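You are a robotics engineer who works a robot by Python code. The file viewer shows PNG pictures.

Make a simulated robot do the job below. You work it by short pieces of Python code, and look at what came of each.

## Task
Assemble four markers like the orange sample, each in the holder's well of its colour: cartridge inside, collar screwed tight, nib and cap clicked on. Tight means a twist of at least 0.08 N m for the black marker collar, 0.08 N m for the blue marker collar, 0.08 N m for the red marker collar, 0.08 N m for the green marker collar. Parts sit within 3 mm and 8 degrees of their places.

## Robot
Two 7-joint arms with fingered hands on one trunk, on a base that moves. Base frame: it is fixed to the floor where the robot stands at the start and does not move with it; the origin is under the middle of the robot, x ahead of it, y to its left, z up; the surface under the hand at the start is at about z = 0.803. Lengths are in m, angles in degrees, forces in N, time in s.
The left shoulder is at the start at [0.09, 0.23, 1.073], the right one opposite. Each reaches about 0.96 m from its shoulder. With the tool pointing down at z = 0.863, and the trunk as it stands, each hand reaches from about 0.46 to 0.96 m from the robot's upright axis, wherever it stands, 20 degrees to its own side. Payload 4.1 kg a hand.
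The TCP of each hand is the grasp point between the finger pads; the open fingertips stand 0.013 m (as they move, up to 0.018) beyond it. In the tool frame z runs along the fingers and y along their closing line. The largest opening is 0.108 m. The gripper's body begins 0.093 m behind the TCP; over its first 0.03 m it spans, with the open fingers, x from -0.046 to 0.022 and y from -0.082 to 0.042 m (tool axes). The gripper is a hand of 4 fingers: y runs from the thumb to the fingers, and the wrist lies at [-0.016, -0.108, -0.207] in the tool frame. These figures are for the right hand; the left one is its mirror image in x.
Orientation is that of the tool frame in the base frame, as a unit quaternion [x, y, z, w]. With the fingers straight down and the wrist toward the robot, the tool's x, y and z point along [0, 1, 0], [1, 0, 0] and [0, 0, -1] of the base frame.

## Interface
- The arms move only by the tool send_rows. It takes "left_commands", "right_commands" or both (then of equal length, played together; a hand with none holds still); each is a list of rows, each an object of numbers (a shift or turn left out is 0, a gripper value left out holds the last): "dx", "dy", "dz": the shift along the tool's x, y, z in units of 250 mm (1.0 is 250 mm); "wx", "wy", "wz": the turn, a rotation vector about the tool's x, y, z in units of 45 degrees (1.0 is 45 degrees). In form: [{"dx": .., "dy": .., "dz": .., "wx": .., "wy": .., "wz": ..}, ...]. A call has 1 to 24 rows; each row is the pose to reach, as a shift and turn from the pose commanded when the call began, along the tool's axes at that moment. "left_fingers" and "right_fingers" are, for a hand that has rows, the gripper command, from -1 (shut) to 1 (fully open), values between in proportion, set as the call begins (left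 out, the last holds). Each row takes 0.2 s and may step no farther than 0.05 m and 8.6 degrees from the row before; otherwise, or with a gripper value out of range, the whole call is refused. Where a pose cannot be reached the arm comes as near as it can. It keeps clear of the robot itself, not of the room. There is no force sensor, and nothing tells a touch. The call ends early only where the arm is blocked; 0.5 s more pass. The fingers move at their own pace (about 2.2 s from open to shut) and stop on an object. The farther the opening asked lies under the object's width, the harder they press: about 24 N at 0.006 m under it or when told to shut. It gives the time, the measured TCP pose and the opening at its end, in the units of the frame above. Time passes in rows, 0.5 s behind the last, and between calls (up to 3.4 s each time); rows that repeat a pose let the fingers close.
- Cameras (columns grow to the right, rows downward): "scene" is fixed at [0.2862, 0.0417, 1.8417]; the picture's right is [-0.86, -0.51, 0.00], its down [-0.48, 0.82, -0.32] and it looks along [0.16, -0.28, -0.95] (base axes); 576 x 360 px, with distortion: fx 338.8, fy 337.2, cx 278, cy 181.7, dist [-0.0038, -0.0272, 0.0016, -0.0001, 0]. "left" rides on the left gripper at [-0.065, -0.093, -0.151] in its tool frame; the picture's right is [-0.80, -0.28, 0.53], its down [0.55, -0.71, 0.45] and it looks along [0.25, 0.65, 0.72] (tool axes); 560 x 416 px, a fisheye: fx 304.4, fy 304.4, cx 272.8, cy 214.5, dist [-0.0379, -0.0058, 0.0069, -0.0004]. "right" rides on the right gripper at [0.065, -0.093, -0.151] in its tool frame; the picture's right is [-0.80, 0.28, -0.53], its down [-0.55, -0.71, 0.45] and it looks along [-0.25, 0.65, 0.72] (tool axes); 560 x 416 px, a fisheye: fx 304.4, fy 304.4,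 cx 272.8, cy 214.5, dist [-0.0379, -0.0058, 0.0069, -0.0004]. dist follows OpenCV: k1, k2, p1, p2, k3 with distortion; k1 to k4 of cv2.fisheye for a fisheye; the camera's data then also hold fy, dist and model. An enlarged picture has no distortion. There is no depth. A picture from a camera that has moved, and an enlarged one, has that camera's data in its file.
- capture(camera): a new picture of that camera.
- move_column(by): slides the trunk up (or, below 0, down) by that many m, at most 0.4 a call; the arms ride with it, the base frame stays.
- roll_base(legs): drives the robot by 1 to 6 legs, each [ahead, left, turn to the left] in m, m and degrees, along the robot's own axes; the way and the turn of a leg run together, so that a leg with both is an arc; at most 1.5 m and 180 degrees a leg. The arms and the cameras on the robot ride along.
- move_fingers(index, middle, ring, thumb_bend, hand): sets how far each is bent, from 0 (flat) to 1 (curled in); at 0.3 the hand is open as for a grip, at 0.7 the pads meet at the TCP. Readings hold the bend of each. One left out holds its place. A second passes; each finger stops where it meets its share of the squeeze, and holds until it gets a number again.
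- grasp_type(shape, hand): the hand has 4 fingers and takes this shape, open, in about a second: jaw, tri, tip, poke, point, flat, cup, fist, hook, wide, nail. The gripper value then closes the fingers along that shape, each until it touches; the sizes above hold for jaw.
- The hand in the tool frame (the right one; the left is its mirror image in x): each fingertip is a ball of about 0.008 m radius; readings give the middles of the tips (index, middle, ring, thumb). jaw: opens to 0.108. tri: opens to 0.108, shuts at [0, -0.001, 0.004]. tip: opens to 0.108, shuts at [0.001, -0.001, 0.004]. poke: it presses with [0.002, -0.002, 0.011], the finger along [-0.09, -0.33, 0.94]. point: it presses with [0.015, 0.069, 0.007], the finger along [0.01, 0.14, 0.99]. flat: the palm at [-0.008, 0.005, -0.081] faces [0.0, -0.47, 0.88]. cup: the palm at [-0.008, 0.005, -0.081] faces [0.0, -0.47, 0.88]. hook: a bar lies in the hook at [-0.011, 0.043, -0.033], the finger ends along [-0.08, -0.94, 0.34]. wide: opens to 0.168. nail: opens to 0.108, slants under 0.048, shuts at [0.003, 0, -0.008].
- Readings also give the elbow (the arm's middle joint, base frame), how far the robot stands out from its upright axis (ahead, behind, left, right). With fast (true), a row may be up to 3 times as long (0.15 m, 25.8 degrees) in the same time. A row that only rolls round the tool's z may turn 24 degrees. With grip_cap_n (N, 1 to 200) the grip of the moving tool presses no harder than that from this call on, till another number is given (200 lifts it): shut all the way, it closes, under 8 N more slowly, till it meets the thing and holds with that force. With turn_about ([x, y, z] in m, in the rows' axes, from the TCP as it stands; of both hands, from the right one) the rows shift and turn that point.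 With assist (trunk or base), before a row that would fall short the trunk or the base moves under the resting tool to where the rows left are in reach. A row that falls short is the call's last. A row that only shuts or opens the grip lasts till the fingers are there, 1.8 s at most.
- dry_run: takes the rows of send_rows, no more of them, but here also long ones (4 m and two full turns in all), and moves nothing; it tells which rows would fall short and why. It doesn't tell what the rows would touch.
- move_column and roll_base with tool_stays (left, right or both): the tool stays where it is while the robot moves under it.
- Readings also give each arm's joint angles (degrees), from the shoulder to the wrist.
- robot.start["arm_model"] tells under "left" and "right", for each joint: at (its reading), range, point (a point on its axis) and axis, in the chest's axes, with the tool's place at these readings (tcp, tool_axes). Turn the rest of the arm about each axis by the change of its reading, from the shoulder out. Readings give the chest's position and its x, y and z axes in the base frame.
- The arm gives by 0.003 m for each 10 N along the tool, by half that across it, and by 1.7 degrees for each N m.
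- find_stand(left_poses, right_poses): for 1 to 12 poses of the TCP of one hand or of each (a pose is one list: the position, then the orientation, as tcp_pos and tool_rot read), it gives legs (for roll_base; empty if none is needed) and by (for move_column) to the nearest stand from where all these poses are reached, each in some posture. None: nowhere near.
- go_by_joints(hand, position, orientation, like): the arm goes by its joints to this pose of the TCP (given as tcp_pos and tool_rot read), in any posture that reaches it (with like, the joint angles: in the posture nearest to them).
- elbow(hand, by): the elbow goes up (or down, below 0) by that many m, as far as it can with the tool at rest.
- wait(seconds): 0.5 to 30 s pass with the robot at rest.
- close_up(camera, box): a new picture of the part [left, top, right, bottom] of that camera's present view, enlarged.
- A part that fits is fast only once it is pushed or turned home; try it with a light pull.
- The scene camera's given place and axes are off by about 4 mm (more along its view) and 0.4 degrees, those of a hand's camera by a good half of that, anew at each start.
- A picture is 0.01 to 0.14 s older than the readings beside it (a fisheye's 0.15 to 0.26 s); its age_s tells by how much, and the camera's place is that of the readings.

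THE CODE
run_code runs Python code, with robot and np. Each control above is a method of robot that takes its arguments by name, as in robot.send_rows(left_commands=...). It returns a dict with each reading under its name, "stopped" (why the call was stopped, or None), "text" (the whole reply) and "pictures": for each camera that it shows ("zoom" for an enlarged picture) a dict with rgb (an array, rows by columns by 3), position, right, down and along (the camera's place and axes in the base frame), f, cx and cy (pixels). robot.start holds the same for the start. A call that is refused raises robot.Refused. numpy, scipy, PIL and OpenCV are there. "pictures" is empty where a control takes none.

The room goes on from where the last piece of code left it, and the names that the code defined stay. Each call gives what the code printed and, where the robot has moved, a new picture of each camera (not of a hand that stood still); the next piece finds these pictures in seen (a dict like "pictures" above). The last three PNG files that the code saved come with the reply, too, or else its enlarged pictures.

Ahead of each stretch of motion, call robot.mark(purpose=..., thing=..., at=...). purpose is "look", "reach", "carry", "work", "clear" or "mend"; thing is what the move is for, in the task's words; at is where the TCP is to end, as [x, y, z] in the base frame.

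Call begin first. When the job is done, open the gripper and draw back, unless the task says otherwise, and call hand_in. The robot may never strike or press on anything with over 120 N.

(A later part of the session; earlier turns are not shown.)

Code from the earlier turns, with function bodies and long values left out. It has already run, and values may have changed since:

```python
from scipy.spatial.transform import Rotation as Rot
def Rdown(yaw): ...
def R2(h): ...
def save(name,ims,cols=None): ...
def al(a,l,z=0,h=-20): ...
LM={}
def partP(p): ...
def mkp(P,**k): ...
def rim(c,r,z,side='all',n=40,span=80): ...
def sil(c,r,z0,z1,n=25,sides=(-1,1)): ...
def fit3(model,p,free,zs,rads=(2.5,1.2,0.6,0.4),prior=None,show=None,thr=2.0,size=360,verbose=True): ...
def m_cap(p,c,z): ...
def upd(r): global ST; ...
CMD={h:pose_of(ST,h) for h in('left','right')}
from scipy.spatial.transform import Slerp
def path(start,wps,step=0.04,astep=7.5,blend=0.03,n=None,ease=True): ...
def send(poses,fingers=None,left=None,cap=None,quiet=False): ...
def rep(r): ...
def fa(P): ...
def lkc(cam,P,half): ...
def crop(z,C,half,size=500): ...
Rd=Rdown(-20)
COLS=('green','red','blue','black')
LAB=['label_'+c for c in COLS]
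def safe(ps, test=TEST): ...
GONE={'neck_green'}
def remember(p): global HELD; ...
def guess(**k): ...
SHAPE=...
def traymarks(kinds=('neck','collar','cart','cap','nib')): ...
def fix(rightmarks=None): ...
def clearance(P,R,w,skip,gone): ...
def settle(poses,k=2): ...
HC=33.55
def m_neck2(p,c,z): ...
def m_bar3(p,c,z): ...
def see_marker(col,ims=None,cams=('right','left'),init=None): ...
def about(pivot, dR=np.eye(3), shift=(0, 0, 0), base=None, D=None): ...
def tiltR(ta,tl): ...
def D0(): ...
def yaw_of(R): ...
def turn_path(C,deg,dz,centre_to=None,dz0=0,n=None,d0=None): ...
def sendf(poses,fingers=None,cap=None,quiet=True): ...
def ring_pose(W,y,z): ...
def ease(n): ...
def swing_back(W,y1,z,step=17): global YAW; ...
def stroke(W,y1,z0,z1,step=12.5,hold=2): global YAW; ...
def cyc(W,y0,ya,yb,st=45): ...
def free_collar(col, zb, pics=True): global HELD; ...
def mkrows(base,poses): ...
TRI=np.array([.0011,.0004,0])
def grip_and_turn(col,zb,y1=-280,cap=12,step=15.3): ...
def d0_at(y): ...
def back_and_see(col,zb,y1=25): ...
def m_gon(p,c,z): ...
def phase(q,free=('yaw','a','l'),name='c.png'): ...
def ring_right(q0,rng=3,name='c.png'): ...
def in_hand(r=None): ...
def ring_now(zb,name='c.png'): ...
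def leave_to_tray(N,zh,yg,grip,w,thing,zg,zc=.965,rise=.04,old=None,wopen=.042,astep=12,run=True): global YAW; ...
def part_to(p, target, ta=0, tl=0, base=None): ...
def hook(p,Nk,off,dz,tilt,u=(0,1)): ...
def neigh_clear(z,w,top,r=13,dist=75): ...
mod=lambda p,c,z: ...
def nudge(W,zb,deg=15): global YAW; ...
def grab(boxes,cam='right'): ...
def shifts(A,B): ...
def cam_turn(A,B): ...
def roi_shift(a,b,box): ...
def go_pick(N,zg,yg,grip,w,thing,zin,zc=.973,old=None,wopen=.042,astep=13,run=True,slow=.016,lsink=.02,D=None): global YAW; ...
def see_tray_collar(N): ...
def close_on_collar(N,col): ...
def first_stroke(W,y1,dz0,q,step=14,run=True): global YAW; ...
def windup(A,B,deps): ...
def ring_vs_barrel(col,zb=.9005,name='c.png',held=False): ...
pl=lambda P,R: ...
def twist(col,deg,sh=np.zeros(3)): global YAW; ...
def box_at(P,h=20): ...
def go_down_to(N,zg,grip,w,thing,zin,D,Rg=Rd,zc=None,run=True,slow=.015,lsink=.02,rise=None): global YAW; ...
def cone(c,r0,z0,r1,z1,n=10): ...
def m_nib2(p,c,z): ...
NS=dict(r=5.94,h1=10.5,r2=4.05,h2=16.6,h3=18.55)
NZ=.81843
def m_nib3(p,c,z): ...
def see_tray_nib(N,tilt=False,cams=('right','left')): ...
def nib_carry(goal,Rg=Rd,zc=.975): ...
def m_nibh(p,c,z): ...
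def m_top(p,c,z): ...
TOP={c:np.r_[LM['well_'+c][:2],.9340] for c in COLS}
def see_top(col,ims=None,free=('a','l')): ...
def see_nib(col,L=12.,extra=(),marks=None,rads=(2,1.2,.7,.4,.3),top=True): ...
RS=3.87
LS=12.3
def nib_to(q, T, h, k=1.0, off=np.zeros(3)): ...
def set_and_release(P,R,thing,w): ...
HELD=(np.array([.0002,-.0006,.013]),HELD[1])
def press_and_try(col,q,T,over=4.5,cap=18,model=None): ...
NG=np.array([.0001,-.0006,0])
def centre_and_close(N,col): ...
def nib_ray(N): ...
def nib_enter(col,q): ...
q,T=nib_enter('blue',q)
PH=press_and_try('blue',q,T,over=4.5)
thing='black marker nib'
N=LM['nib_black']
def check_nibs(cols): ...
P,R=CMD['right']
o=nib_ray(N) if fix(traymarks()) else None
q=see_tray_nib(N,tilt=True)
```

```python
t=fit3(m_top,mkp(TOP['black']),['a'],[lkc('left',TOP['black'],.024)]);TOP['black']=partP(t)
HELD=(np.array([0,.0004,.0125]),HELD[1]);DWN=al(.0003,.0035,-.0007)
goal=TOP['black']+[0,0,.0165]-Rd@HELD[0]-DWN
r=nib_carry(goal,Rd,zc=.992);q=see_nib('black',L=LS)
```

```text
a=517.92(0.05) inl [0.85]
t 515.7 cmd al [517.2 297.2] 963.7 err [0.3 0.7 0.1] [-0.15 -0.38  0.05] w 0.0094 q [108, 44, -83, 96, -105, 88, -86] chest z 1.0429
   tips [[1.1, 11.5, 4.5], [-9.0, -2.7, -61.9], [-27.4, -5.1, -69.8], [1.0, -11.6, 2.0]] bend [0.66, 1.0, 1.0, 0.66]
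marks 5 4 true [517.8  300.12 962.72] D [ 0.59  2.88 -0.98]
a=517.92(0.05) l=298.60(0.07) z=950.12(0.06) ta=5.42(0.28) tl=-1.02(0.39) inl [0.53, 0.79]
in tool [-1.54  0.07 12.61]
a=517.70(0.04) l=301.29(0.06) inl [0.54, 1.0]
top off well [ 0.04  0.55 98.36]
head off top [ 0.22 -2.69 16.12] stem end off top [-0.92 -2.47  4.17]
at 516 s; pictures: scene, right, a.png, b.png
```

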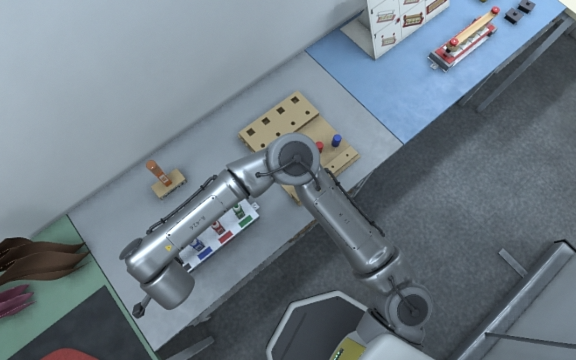

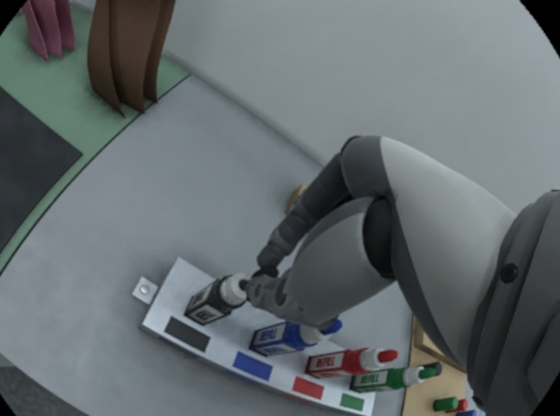

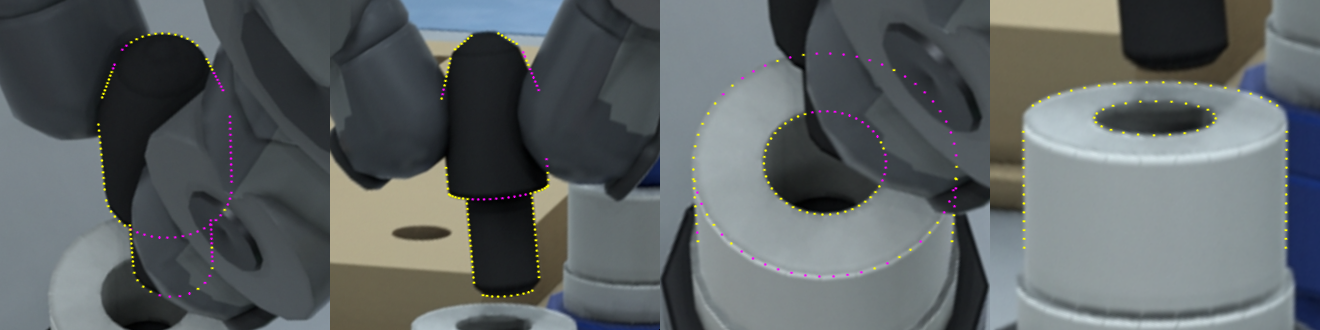

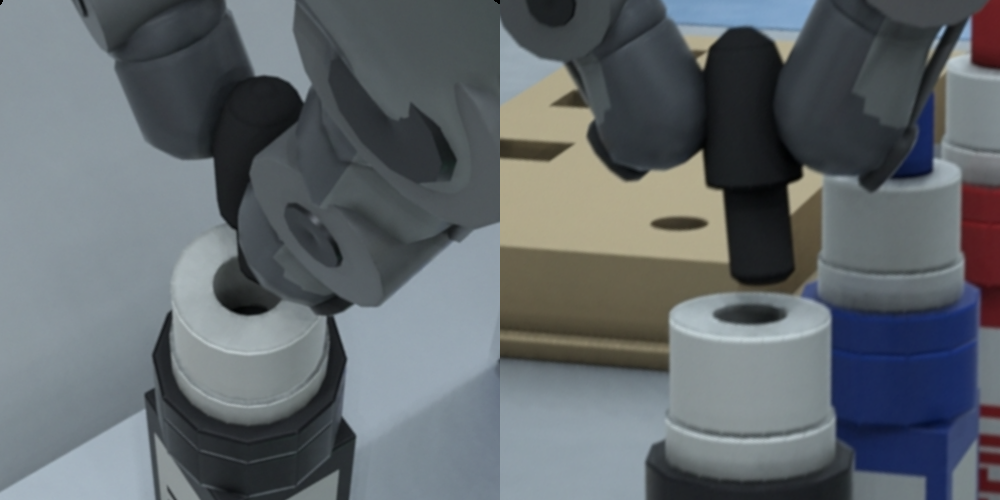

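```python
q,T=nib_enter('black',q)
```

```text
marks 5 4 true [515.83 302.3  960.33] D [ 0.02  2.14 -0.55]
a=517.35(0.05) l=300.46(0.07) z=947.70(0.07) ta=0.48(0.29) tl=-0.11(0.38) inl [0.47, 0.71]
in tool [-1.65  0.36 12.74]
a=517.66(0.04) l=301.26(0.05) inl [0.53, 0.83]
top off well [-0.    0.51 98.36]
head off top [-0.31 -0.8  13.7 ] stem end off top [-0.41 -0.78  1.71]
t 517.7 cmd al [516. 301.] 954.7 err [-0.8  0.5  0.5] [ 0.1  -0.14 -0.13] w 0.0094 q [109, 42, -85, 98, -110, 90, -81] chest z 1.0429
   tips [[1.1, 11.5, 4.5], [-8.7, -3.0, -61.3], [-27.4, -5.1, -69.8], [1.0, -11.6, 2.0]] bend [0.66, 1.0, 1.0, 0.66]
marks 4 4 true [515.82 303.78 955.42] D [-0.21  2.77  0.76]
a=517.04(0.06) l=301.97(0.13) z=942.92(0.07) ta=-0.14(0.41) tl=0.28(0.76) inl [0.52, 0.8]
in tool [-1.59 -0.09 12.59]
a=517.50(0.04) l=301.32(0.05) inl [0.44, 0.81]
top off well [-0.16  0.58 98.36]
head off top [-0.46  0.65  8.92] stem end off top [-0.43  0.59 -3.08]
at 518 s; pictures: scene, right, a.png, b.png
```

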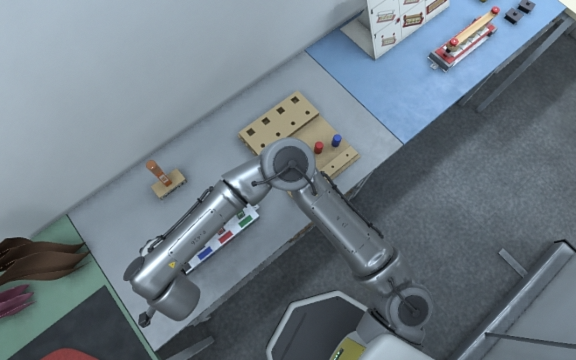

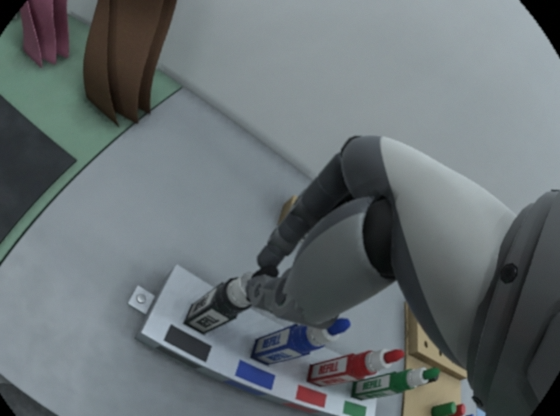

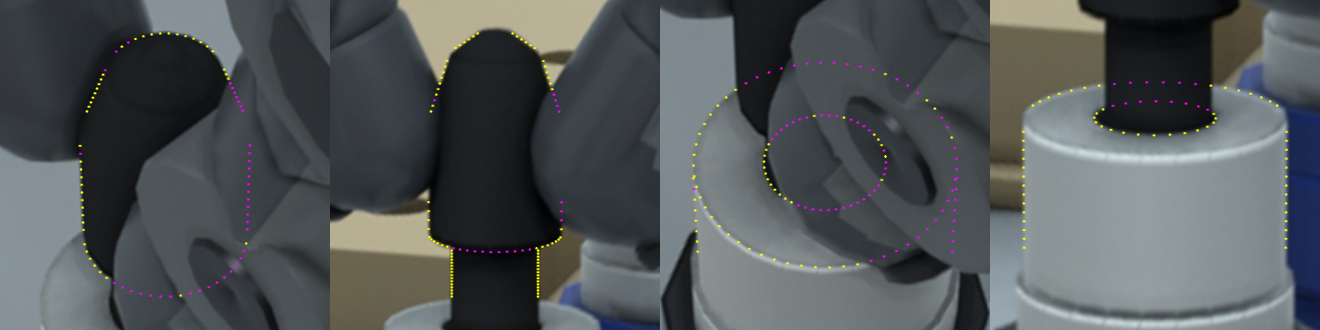

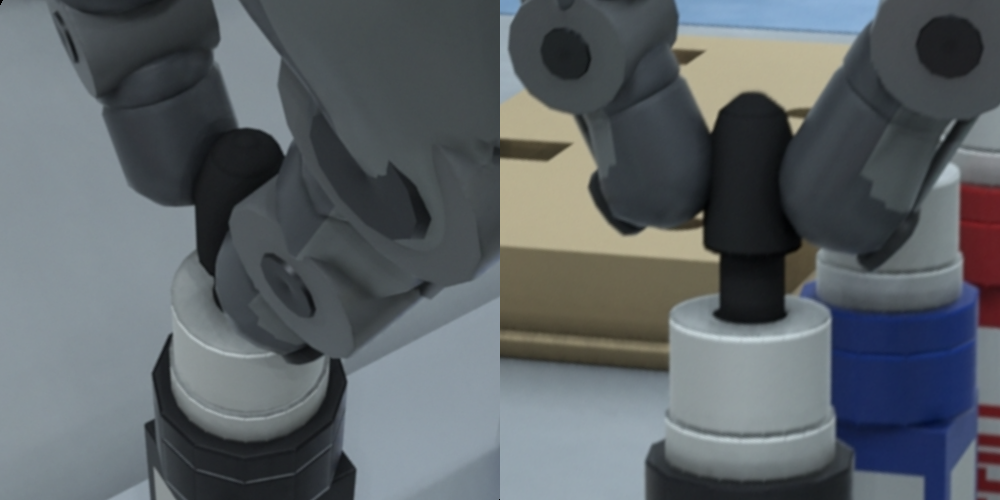

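```python
q2=dict(q,ta=q['ta']-2.8);PH=press_and_try('black',q2,T,over=4.5,cap=15)
```

```text
t 519.4 cmd al [517.2 300.3] 941.3 err [-1.6  0.4  4. ] [ 0.14 -0.44 -0.05] w 0.009 q [107, 42, -85, 97, -109, 88, -82] chest z 1.0435
   tips [[0.5, 10.3, 3.9], [-8.9, -1.5, -62.9], [-27.4, -4.2, -71.3], [0.3, -10.6, 3.3]] bend [0.68, 1.0, 1.0, 0.67]
marks 5 4 true [517.35 303.22 944.71] D [0.19 2.89 3.41]
a=518.02(0.06) z=934.12(0.05) inl [0.67]
a=517.99(0.05) z=933.60(0.10) inl [0.56]
t 520.7 cmd al [517.2 300.3] 949.8 err [ 0.4  1.4 -0.7] [ 0.11 -0.18 -0.05] w 0.0097 q [108, 43, -85, 97, -108, 89, -83] chest z 1.0432
   tips [[0.7, 11.6, 4.0], [-9.6, -2.7, -61.7], [-27.5, -4.3, -69.8], [-0.6, -11.8, 3.4]] bend [0.67, 1.0, 1.0, 0.67]
marks 4 4 true [517.34 302.62 948.13] D [ 0.18  2.3  -1.67]
a=518.04(0.06) z=936.82(0.05) inl [0.81]
a=518.08(0.05) z=936.23(0.09) inl [0.57]
at 521 s; pictures: scene, right, b.png
```

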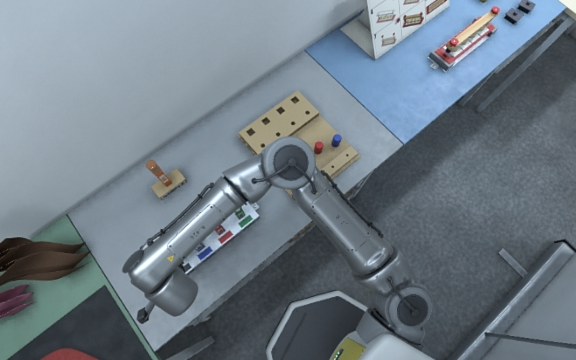

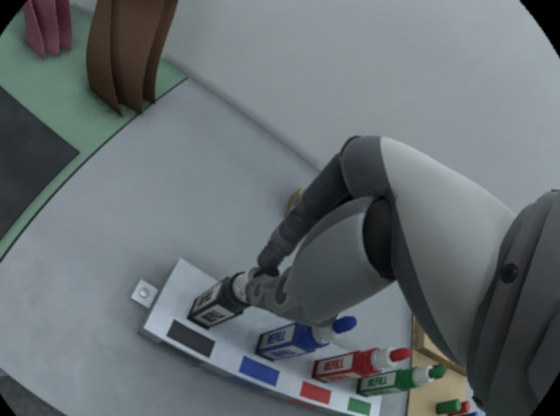

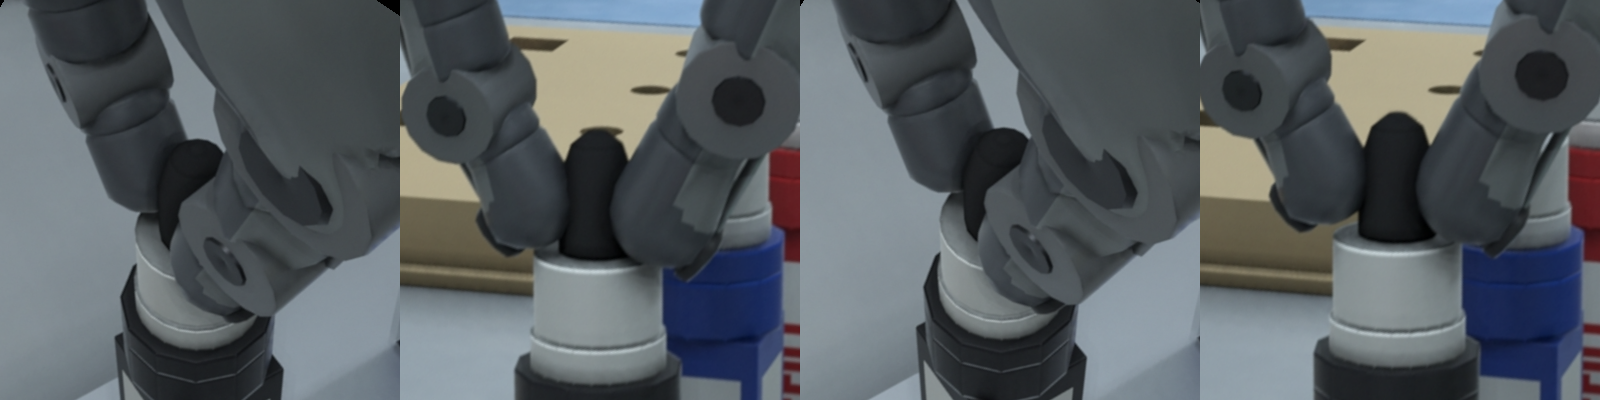

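```python
set_and_release(PH[0]+[0,0,.0006],PH[1],thing,.024)
P,R=CMD['right'];V=np.r_[P[:2]+al(.002,-.045)[:2],.992]
robot.mark(purpose="clear",thing=thing,at=V.tolist())
ps=path((P,R),[(np.r_[P[:2],.98],Rd),(V,Rd)],step=.035,astep=8,blend=.012);r=send(ps,quiet=True);YAW=-20
col='green';thing='green marker cap';N=LM['cap_green']
robot.mark(purpose="reach",thing=thing,at=[N[0],N[1],.838])
r=upd(robot.grasp_type(shape='tri',hand='right'));rep(r)
Pt,Rt=fix(LAB+traymarks(('cap',)));check_nibs(COLS);ims=[]
for c in COLS: TOP[c][2]=.9339;see_top(c,ims)
save('a.png',ims,4)
for c in COLS:
    Nc=LM['cap_'+c];print(c,[(y,np.round(clearance(np.r_[Nc[:2],.838]-Rdown(y)@TRI,Rdown(y),.04,'cap_'+c,GONE)[0],1)) for y in(-50,-35,-20,0)])
print(SHAPE['cap'])
```

```text
t 525.1 cmd al [519.2 255.3] 992.0 err [-1.2  2.4  0.8] [0.09 0.07 0.05] w 0.1064 q [109, 51, -82, 99, -102, 89, -89] chest z 1.0432
   tips [[9.2, 58.1, 4.8], [-10.7, 57.1, 4.7], [-27.1, -8.3, -60.4], [-6.6, -61.1, 1.7]] bend [0.31, 0.33, 0.95, 0.2]
marks 6 4 true [519.29 258.88 992.21] D [0.13 3.55 0.21]
green
a=518.07(0.10) z=934.12(0.05) ta=0.21(0.53) inl [1.0]
a=518.12(0.06) z=933.75(0.09) inl [0.39]
red
a=517.58(0.09) z=934.04(0.05) ta=-0.14(0.54) inl [0.97]
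a=517.59(0.07) z=933.69(0.08) inl [0.6]
blue
a=518.51(0.12) z=934.04(0.05) ta=-0.09(0.64) inl [0.97]
a=518.44(0.07) z=933.63(0.09) inl [0.56]
black
a=518.70(0.09) z=933.90(0.05) ta=0.25(0.49) inl [0.97]
a=518.70(0.06) z=933.42(0.10) inl [0.49]
a=517.71(0.06) l=76.22(0.08) inl [0.39, 0.24]
top off well [-0.1   0.5  98.26]
a=517.28(0.05) l=151.72(0.13) inl [0.21, 0.62]
top off well [-0.49  1.03 98.26]
a=518.04(0.05) l=227.32(0.08) inl [0.24, 0.58]
top off well [ 0.32  1.6  98.26]
a=518.38(0.05) l=301.55(0.06) inl [0.43, 0.5]
top off well [ 0.72  0.81 98.26]
green [(-50, np.float64(12.5)), (-35, np.float64(15.2)), (-20, np.float64(16.3)), (0, np.float64(17.5))]
red [(-50, np.float64(21.3)), (-35, np.float64(22.4)), (-20, np.float64(23.8)), (0, np.float64(20.0))]
blue [(-50, np.float64(37.0)), (-35, np.float64(34.5)), (-20, np.float64(29.6)), (0, np.float64(23.5))]
black [(-50, np.float64(23.6)), (-35, np.float64(23.6)), (-20, np.float64(24.8)), (0, np.float64(22.8))]
(<function m_cap at 0x7fd41947dee0>, {'r': 13.67, 'H': 44.7}, 0.022, 0.036)
at 525 s; pictures: scene, right, b.png, a.png
```

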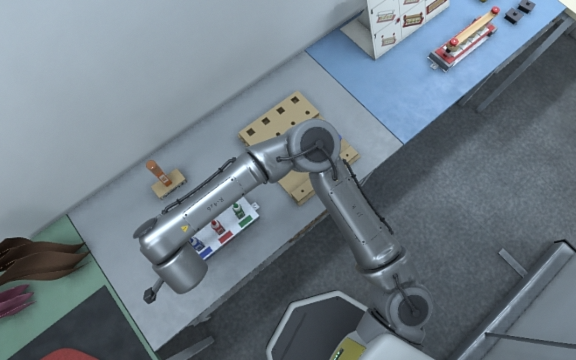

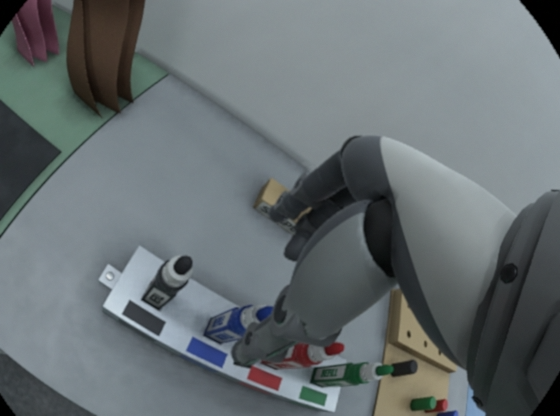

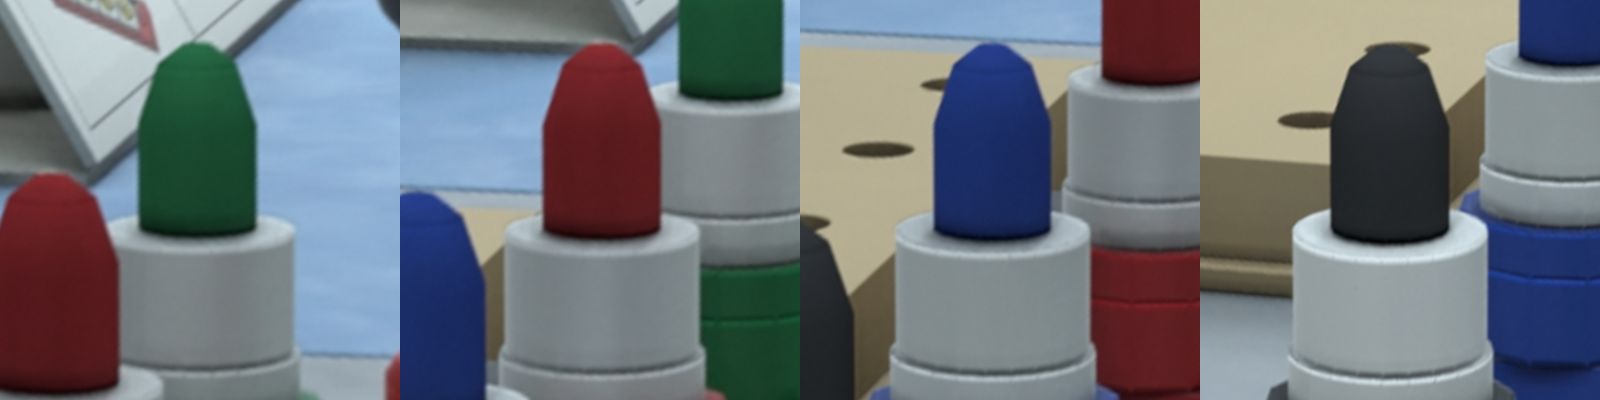

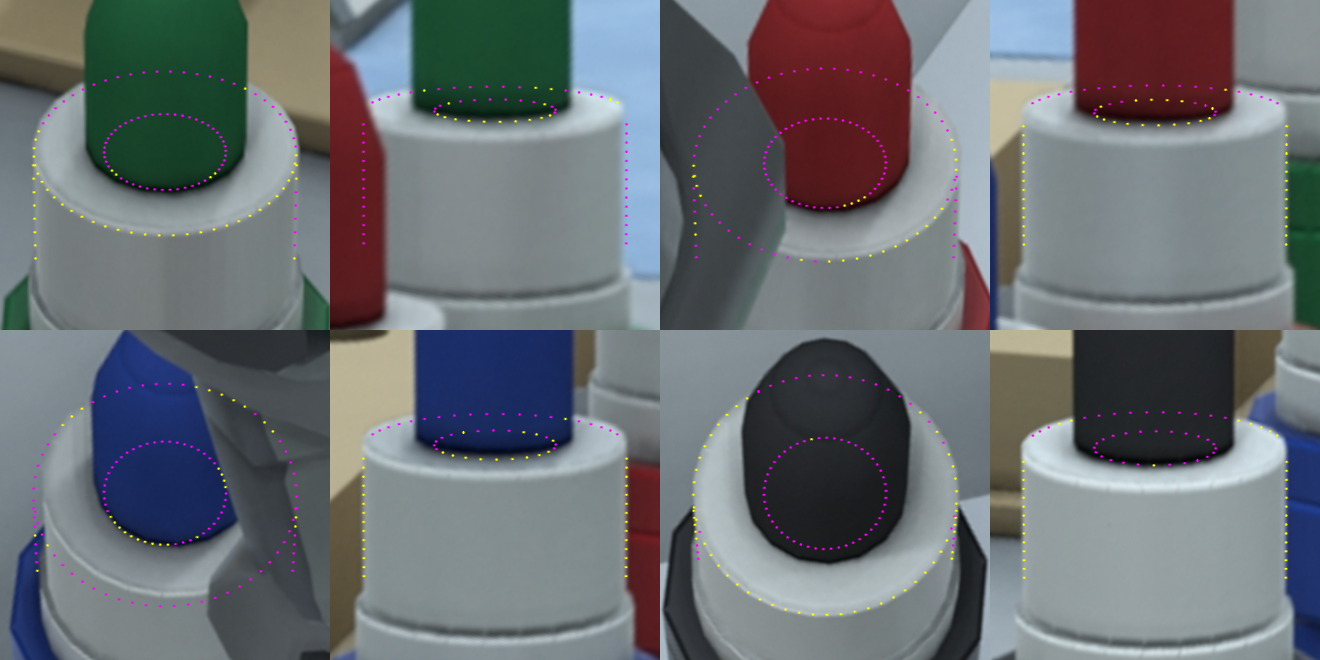

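```python
CS=dict(r=13.67,H=44.7);ZC=.836
r=go_down_to(N,ZC,TRI,.038,thing,.880,al(.0008,.0026,-.001),lsink=.04)
def see_tray_cap(N,tilt=False):
    Pt,Rt=fix(traymarks());ims=[];zs=[lkc(c,N+[0,0,.022],.036) for c in('right','left')]
    q=fit3(m_cap,mkp(N,**CS),['a','l']+(['ta','tl'] if tilt else []),zs,rads=(2,1.2,.6,.4),show=ims,size=400,prior=dict(ta=2,tl=2));remember(q)
    ims.append(crop(lkc('right',N+[0,0,.022],.07),N+[0,0,.022],.06,400));save('a.png',ims);return q
q=see_tray_cap(N)
```

```text
t 529.5 cmd al [ 531.1 -207.5] 837.0 err [-0.6  0.6 -0.5] [ 0.09  0.07 -0.11] w 0.0387 q [81, 116, -95, 118, -108, 44, -128] chest z 1.0423
   tips [[9.1, 26.7, 5.5], [-8.8, 26.8, 4.4], [-26.9, -8.2, -59.0], [-2.7, -27.3, 2.6]] bend [0.55, 0.56, 0.95, 0.55]
marks 3 4 true [ 531.77 -205.84  835.04] D [ 0.64  1.65 -1.96]
a=532.33(0.04) l=-203.86(0.05) inl [0.76, 0.38]
in tool [ 1.92  0.56 29.05]
at 530 s; pictures: scene, right, a.png
```

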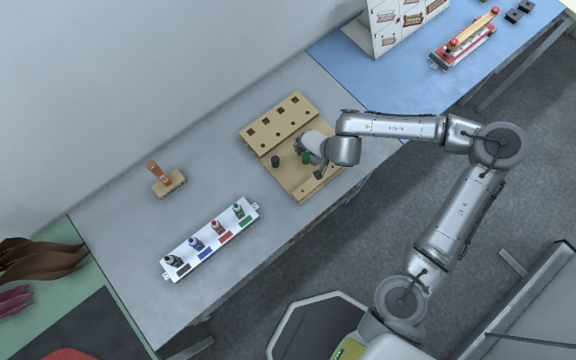

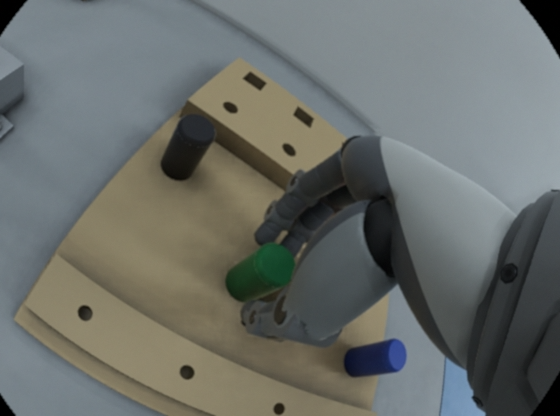

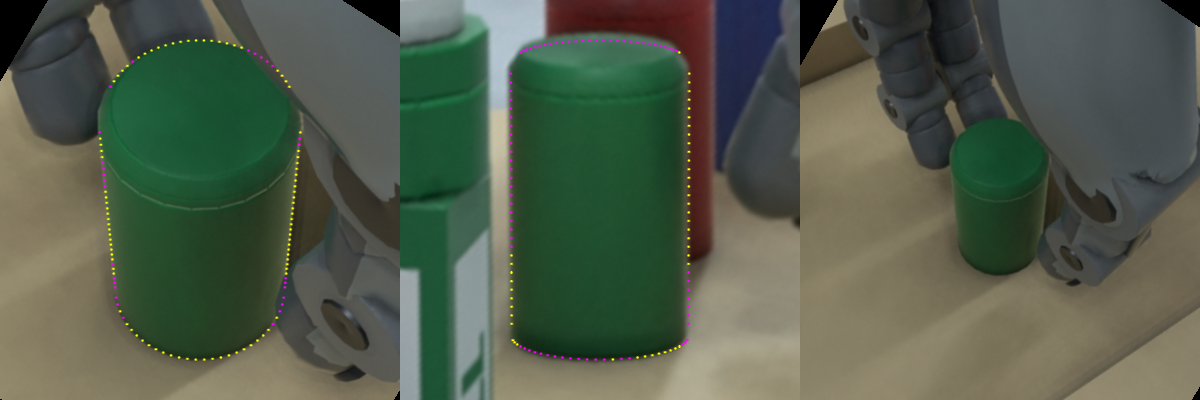

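```python
def m_cap2(p,c,z):
    o=[sil(c,p['r'],1.5,p['hs']-1,26),rim(c,p['r'],0,'front',26,80),rim(c,p['r'],p['hs'],'front',22,65)]
    o.append(rim(c,p['rt'],p['H'],'back',18,55) if z['cam']=='left' else rim(c,p['r2'],p['h2'],'back',24,70))
    return o
CS2=dict(r=13.6,hs=40.5,H=46,rt=11.8,r2=13,h2=44.3);ims=[];zs=[lkc(c,N+[0,0,.022],.036) for c in('right','left')]
qq=fit3(m_cap2,mkp(N,**CS2),['a','l','r','hs','H','h2'],zs,rads=(1,.6,.4,.3),show=ims,size=500);CS2={k:qq[k] for k in CS2};save('b.png',ims)
def close_on_cap(N,col):
    P,R=CMD['right'];e=HELD[0]-np.array([1.0,.2,0])/1000;e[2]=0
    r=send([(P+R@e,R)]*4,-1,cap=12);print(in_hand());GONE.add('cap_'+col);return see_tray_cap(N,tilt=True)
def see_tray_cap(N,tilt=False):
    Pt,Rt=fix(traymarks());ims=[];zs=[lkc(c,N+[0,0,.022],.036) for c in('right','left')]
    q=fit3(m_cap2,mkp(N,**CS2),['a','l']+(['ta','tl'] if tilt else []),zs,rads=(2,1.2,.6,.4),show=ims,size=400,prior=dict(ta=2,tl=2));remember(q)
    ims.append(crop(lkc('right',N+[0,0,.022],.07),N+[0,0,.022],.06,400));save('a.png',ims);return q
q=close_on_cap(N,'green')
```

```text
a=532.42(0.03) l=-203.84(0.05) r=13.80(0.03) hs=40.56(0.12) H=45.42(0.06) h2=43.89(0.12) inl [0.76, 0.76]
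t 531.4 cmd al [ 531.5 -206.6] 837.0 err [1.  0.4 0. ] [ 0.09  0.07 -0.11] w 0.0172 q [81, 116, -95, 118, -108, 44, -128] chest z 1.0423
   tips [[9.8, 16.3, 4.9], [-9.4, 14.9, 3.7], [-26.5, -6.2, -66.9], [-0.9, -19.4, 2.9]] bend [0.63, 0.65, 0.99, 0.63]
[ 1.3835 -0.6309 18.9075]
marks 2 4 true [ 532.02 -203.82  836.57] D [ 0.52  2.75 -0.43]
a=531.54(0.08) l=-204.28(0.11) ta=0.97(0.18) tl=1.30(0.19) inl [0.48, 0.42]
in tool [-0.51 -0.46 30.56]
at 531 s; pictures: scene, right, b.png, a.png
```

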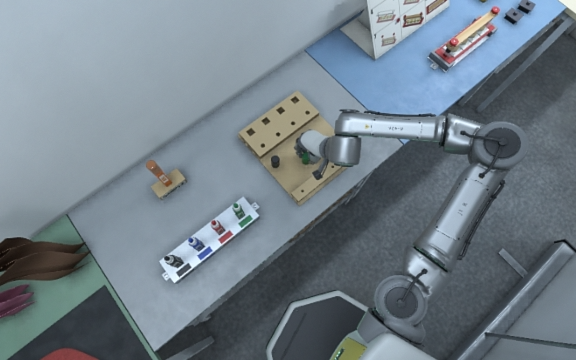

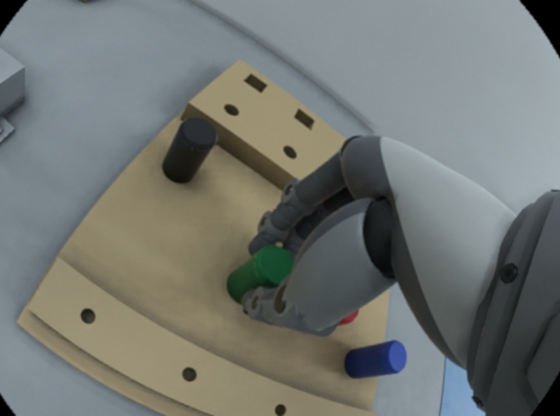

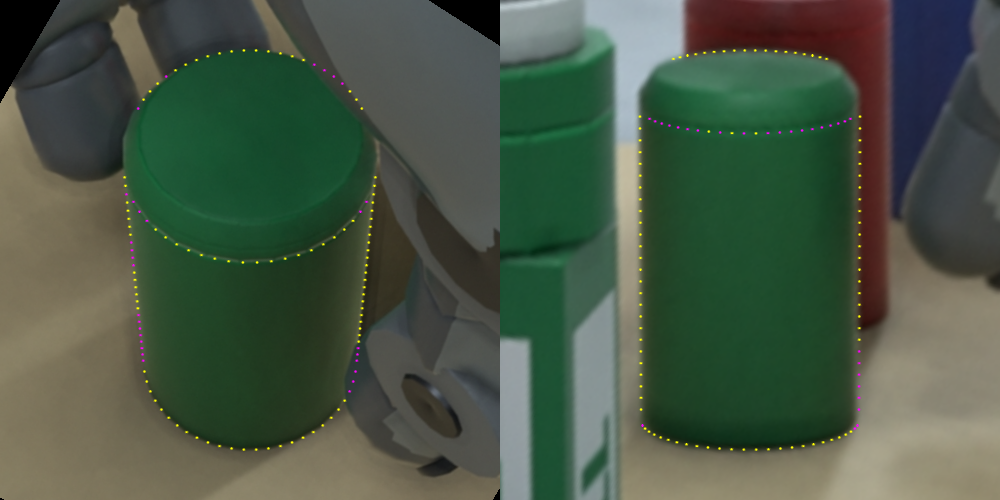

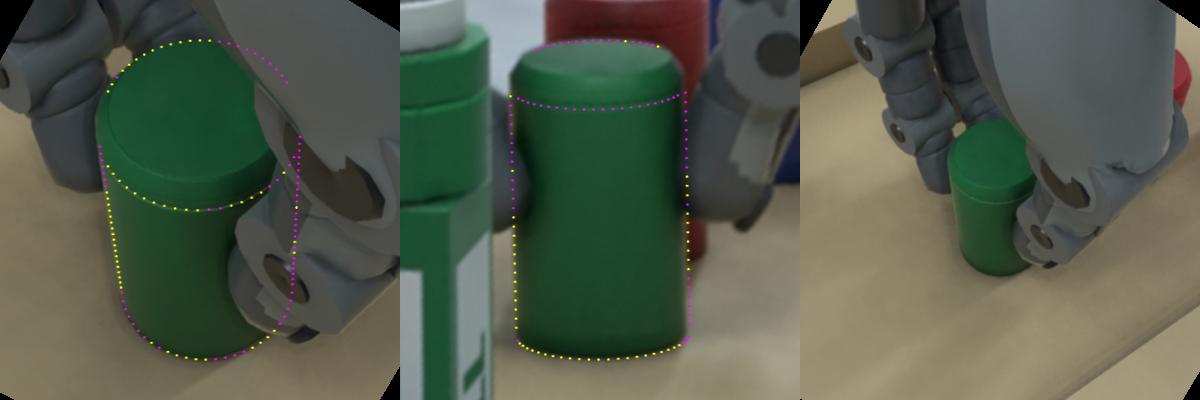

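```python
TOP['green']=al(.5180,.0760,.9339)
def cap_carry(goal,Rg=Rd,zc=1.005):
    P,R=CMD['right'];sl=Slerp([0,1],Rot.from_matrix([R,Rg]))
    p1=[(P+[0,0,.010],R)]
    lp,lg=(P[:2]@R2(-20))[1],(goal[:2]@R2(-20))[1];f=float(np.clip((.005-lp)/(lg-lp),.2,.75));V=P+(goal-P)*f;V[2]=zc
    p2=path(p1[-1],[(P+[0,0,.07],R),(V,sl(f).as_matrix()),(np.r_[goal[:2],zc],Rg),(goal,Rg)],step=.045,astep=8.3,blend=[.02,.035,.012])
    ps=settle(p1+p2);assert len(ps)<=24,len(ps)
    assert safe(ps[:-2],[(np.r_[goal[:2],.94],Rg)])
    robot.mark(purpose="carry",thing=thing,at=[goal[0],goal[1],.948])
    return send(ps)
def m_white(p,c,z):
    # the collar below the cap; origin at the collar's top
    o=[rim(c,12.65,-HC,'front',20,45),rim(c,12.75,10.3-HC,'front',20,45)]
    if z['cam']=='left': o=([sil(c,9.75,-11,-1,14)] if p['free']>0 else [])+[sil(c,10.3,17.2-HC,20.8-HC,6),rim(c,10.3,21.3-HC,'front',16,60)]
    else: o+=[rim(c,10.3,16.6-HC,'front',25,70),rim(c,10.3,21.3-HC,'front',25,70)]
    return o
def see_cap(col,top=True,free=1):
    Pt,Rt=fix(LAB+traymarks(('cap',)));g=guess(**CS2);zs=[lkc(c,partP(g)+[0,0,.022],.036) for c in('right','left')];ims=[]
    q=fit3(m_cap2,g,['a','l','z','ta','tl'],zs,rads=(2.5,1.5,.8,.5,.4),show=ims,size=330,prior=dict(ta=3,tl=3));remember(q)
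    if top:
        zs=[lkc(c,TOP[col]-[0,0,.016],.026) for c in('right','left')]
        t=fit3(m_white,mkp(TOP[col],free=free),['a','l'],zs,rads=(1.5,.8,.5,.4),show=ims,size=330);TOP[col]=partP(t);print('top off well',fa(TOP[col]-LM['well_'+col]))
    print('cap off top',fa(partP(q)-TOP[col]));save('a.png',ims,4)
    C=TOP[col]+[0,0,.005];save('b.png',[crop(lkc(c,C,.06),C,.048,500) for c in('right','left')]);return q
HELD=(np.array([.0005,0,.0303]),HELD[1]);DWC=al(.0003,.003,-.0007)
r=cap_carry(TOP['green']+[0,0,.022]-Rd@HELD[0]-DWC);print(in_hand());q=see_cap('green')
```

```text
t 535.3 cmd al [517.7  72.5] 986.9 err [-0.2  2.9  0.4] [ 0.    0.   -0.11] w 0.0157 q [105, 80, -82, 118, -101, 84, -98] chest z 1.0415
   tips [[9.8, 16.3, 4.9], [-10.0, 14.5, 3.6], [-28.4, -3.3, -71.7], [-0.9, -19.4, 2.9]] bend [0.64, 0.65, 1.0, 0.63]
[ 1.3566 -0.6229 18.9123]
marks 6 4 true [517.97  76.87 987.22] D [0.27 4.37 0.32]
a=517.95(0.07) l=76.37(0.07) z=956.74(0.04) ta=1.48(0.15) tl=1.19(0.15) inl [0.62, 0.53]
in tool [-0.53 -0.03 30.48]
a=517.70(0.06) l=75.74(0.07) inl [0.82, 0.25]
top off well [-0.11  0.01 98.26]
cap off top [ 0.25  0.64 22.84]
at 535 s; pictures: scene, right, a.png, b.png
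```

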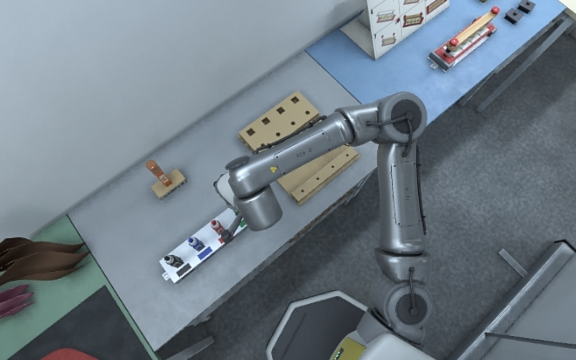

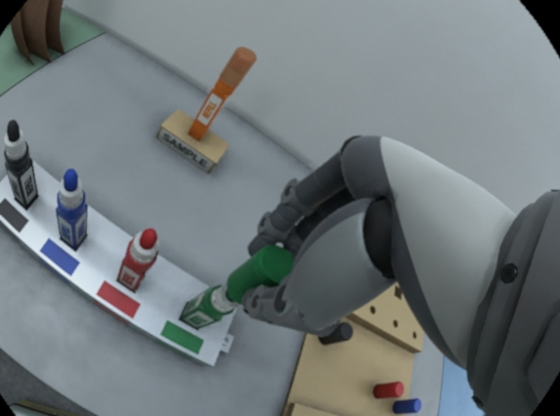

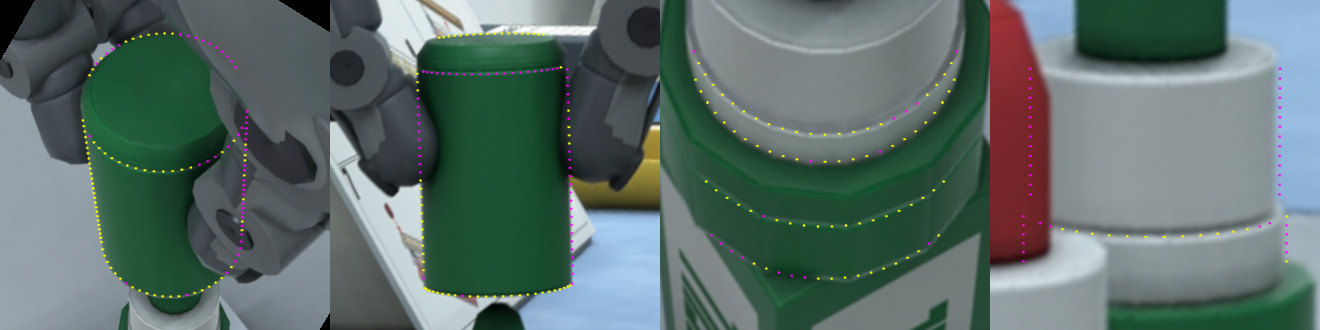

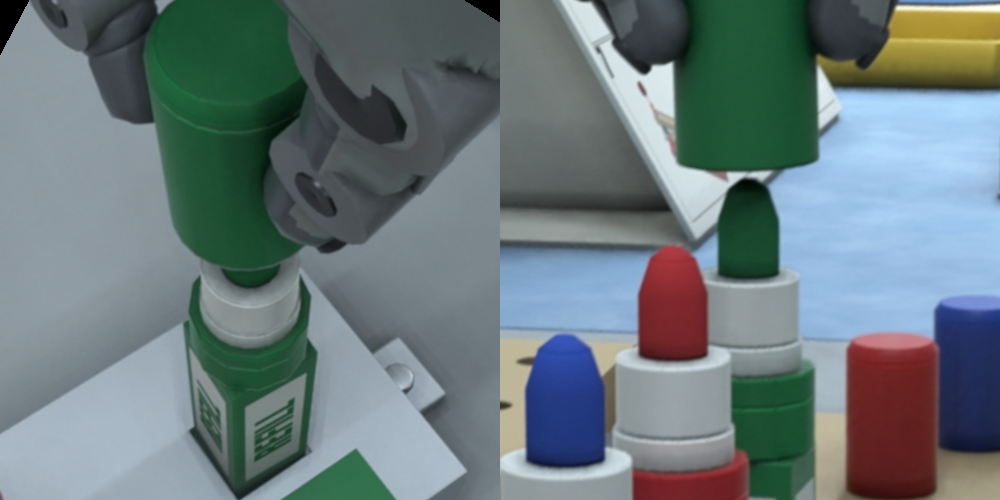

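```python
TOP['green']=al(.5179,.0758,.9339);T=TOP['green'].copy()
r=send([nib_to(q,T,*k) for k in[(19,.4),(11,.85),(4,1),(1.8,1),(1.8,1)]]);q=see_cap('green')
```

```text
t 536.8 cmd al [516.9  71.3] 965.9 err [0.  2.  0.3] [ 0.04 -0.12  0.05] w 0.0148 q [102, 80, -82, 121, -105, 82, -95] chest z 1.0415
   tips [[11.0, 14.9, 5.4], [-10.0, 14.5, 3.6], [-28.4, -3.3, -71.7], [-0.9, -19.4, 2.9]] bend [0.64, 0.65, 1.0, 0.63]
marks 7 4 true [517.63  74.36 964.96] D [ 0.78  3.06 -0.89]
a=517.99(0.10) l=74.86(0.07) z=934.74(0.06) ta=-0.15(0.18) tl=-0.13(0.16) inl [0.56, 0.38]
in tool [-0.19 -0.43 30.22]
a=517.80(0.05) l=75.81(0.07) inl [0.76, 0.25]
top off well [-0.01  0.09 98.26]
cap off top [ 0.2  -0.95  0.84]
at 537 s; pictures: scene, right, a.png, b.png
```

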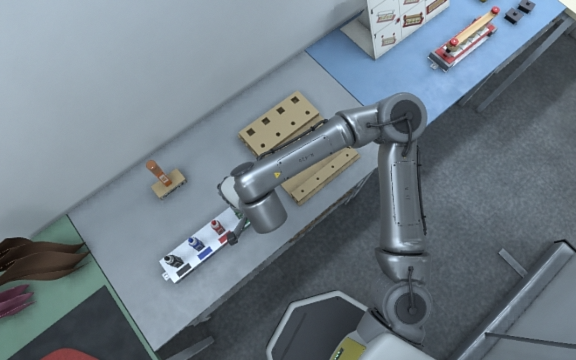

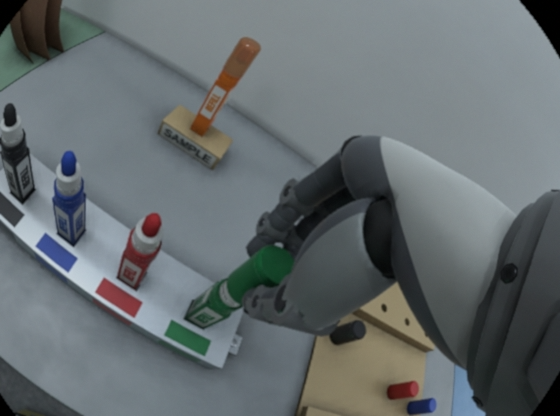

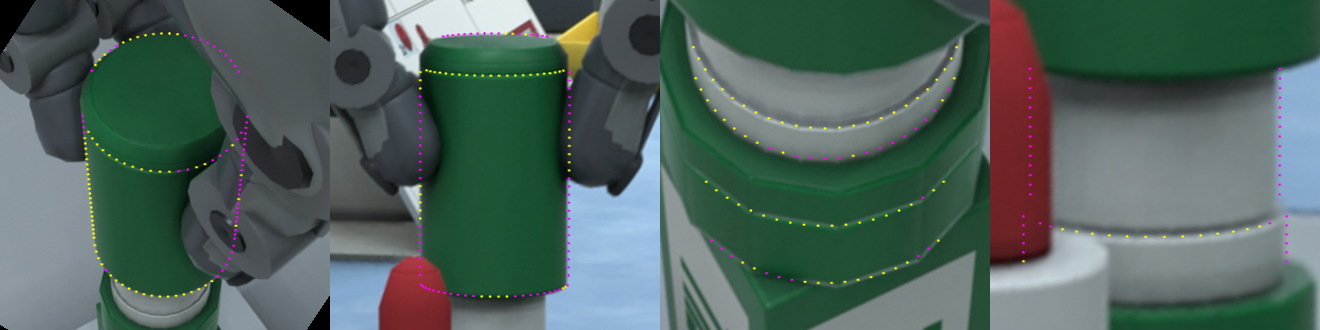

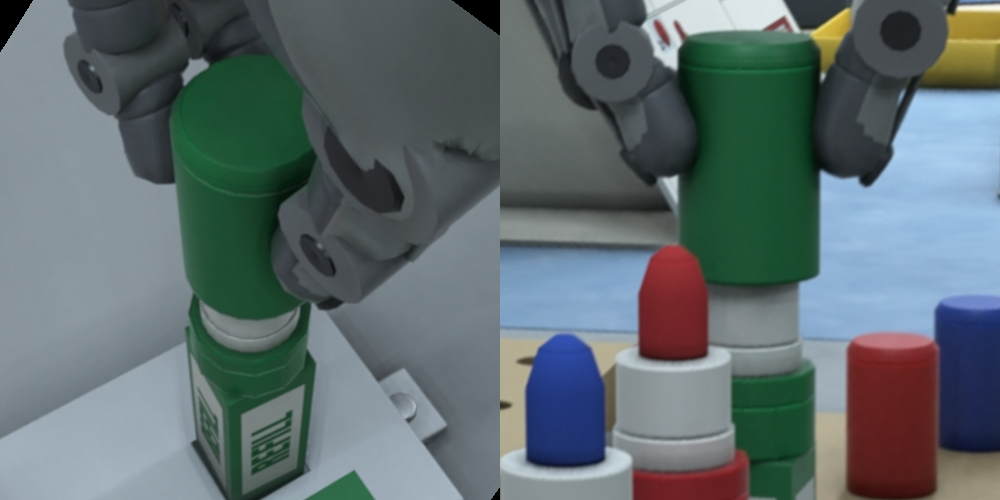

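```python
r=send([nib_to(q,T,*k) for k in[(.9,1.1),(0,1.1),(-3,1.1),(-7.5,1.05),(-10.3,1.05),(-10.3,1.05)]]);q=see_cap('green',free=0)
```

```text
t 538.5 cmd al [516.8  72.4] 954.7 err [0.5 1.4 0.3] [ 0.12 -0.32  0.05] w 0.0157 q [101, 80, -82, 122, -106, 81, -94] chest z 1.0415
   tips [[10.1, 14.7, 4.8], [-10.0, 14.5, 3.6], [-28.4, -3.3, -71.7], [-0.9, -19.7, 3.8]] bend [0.64, 0.65, 1.0, 0.63]
marks 6 4 true [518.03  74.84 953.55] D [ 1.19  2.49 -1.17]
a=517.89(0.10) l=75.40(0.08) z=923.08(0.05) ta=-0.44(0.19) tl=-1.19(0.15) inl [0.55, 0.49]
in tool [-0.14 -0.94 30.46]
a=517.68(0.08) l=75.96(0.12) inl [0.49, 0.5]
top off well [-0.13  0.23 98.26]
cap off top [  0.2   -0.56 -10.82]
at 538 s; pictures: scene, right, a.png, b.png
```

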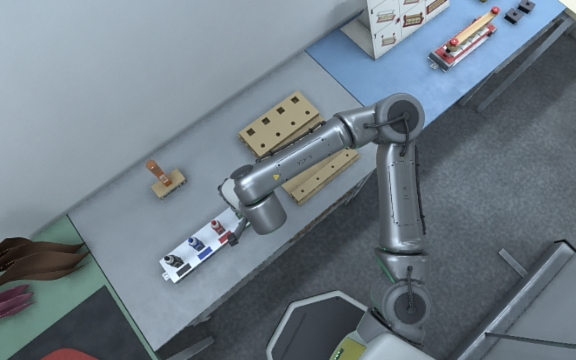

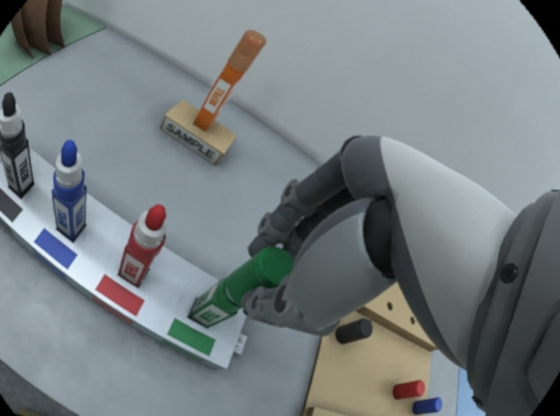

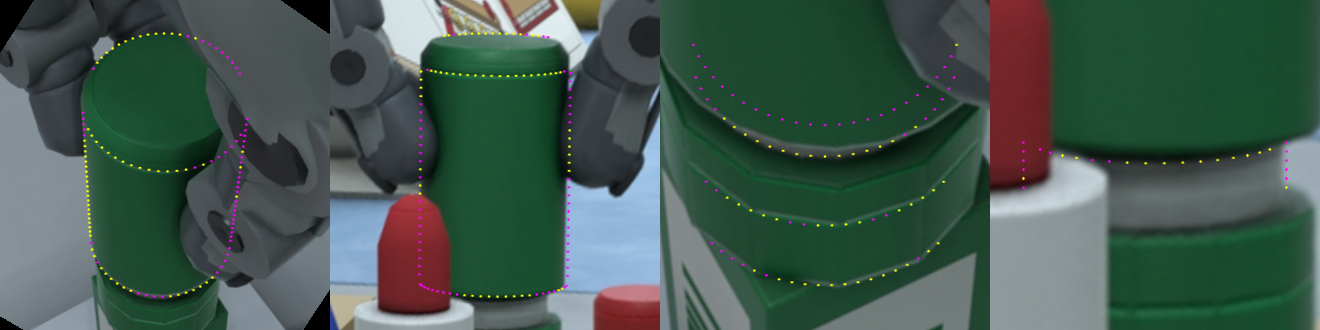

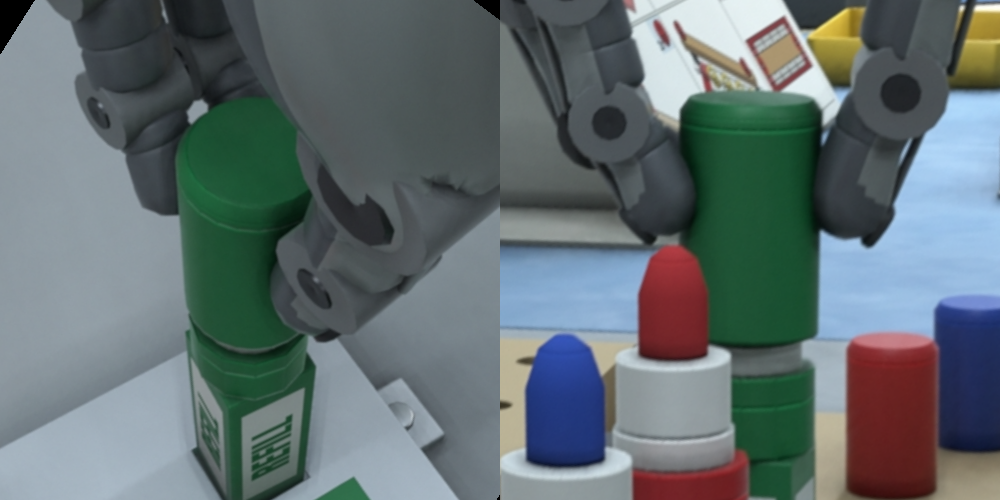

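```python
robot.mark(purpose="work",thing=thing,at=[T[0],T[1],.947])
PH=nib_to(q,T,-17.2,1);r=send([nib_to(q,T,*k) for k in[(-11.3,.8),(-13.5,1),(-16.5,1),(-19.5,1),(-22,1),(-22,1)]],-1,cap=24);print(in_hand());q=see_cap('green',top=False)
```

```text
t 540.2 cmd al [517.1  73.4] 943.5 err [1.1 0.9 3.1] [-0.12 -0.02  0.2 ] w 0.0155 q [101, 79, -83, 121, -107, 82, -94] chest z 1.0419
   tips [[9.4, 15.2, 4.5], [-10.1, 13.2, 4.0], [-28.4, -3.3, -71.7], [-1.7, -17.7, 3.3]] bend [0.64, 0.65, 1.0, 0.63]
[ 1.1409 -0.336  17.5949]
marks 6 4 true [517.54  76.2  946.21] D [0.45 2.81 2.68]
a=517.43(0.10) l=76.47(0.09) z=917.21(0.05) ta=0.79(0.17) tl=-0.45(0.16) inl [0.52, 0.46]
in tool [ 0.33 -0.59 28.99]
cap off top [ -0.25   0.51 -16.69]
at 540 s; pictures: scene, right, a.png, b.png
```

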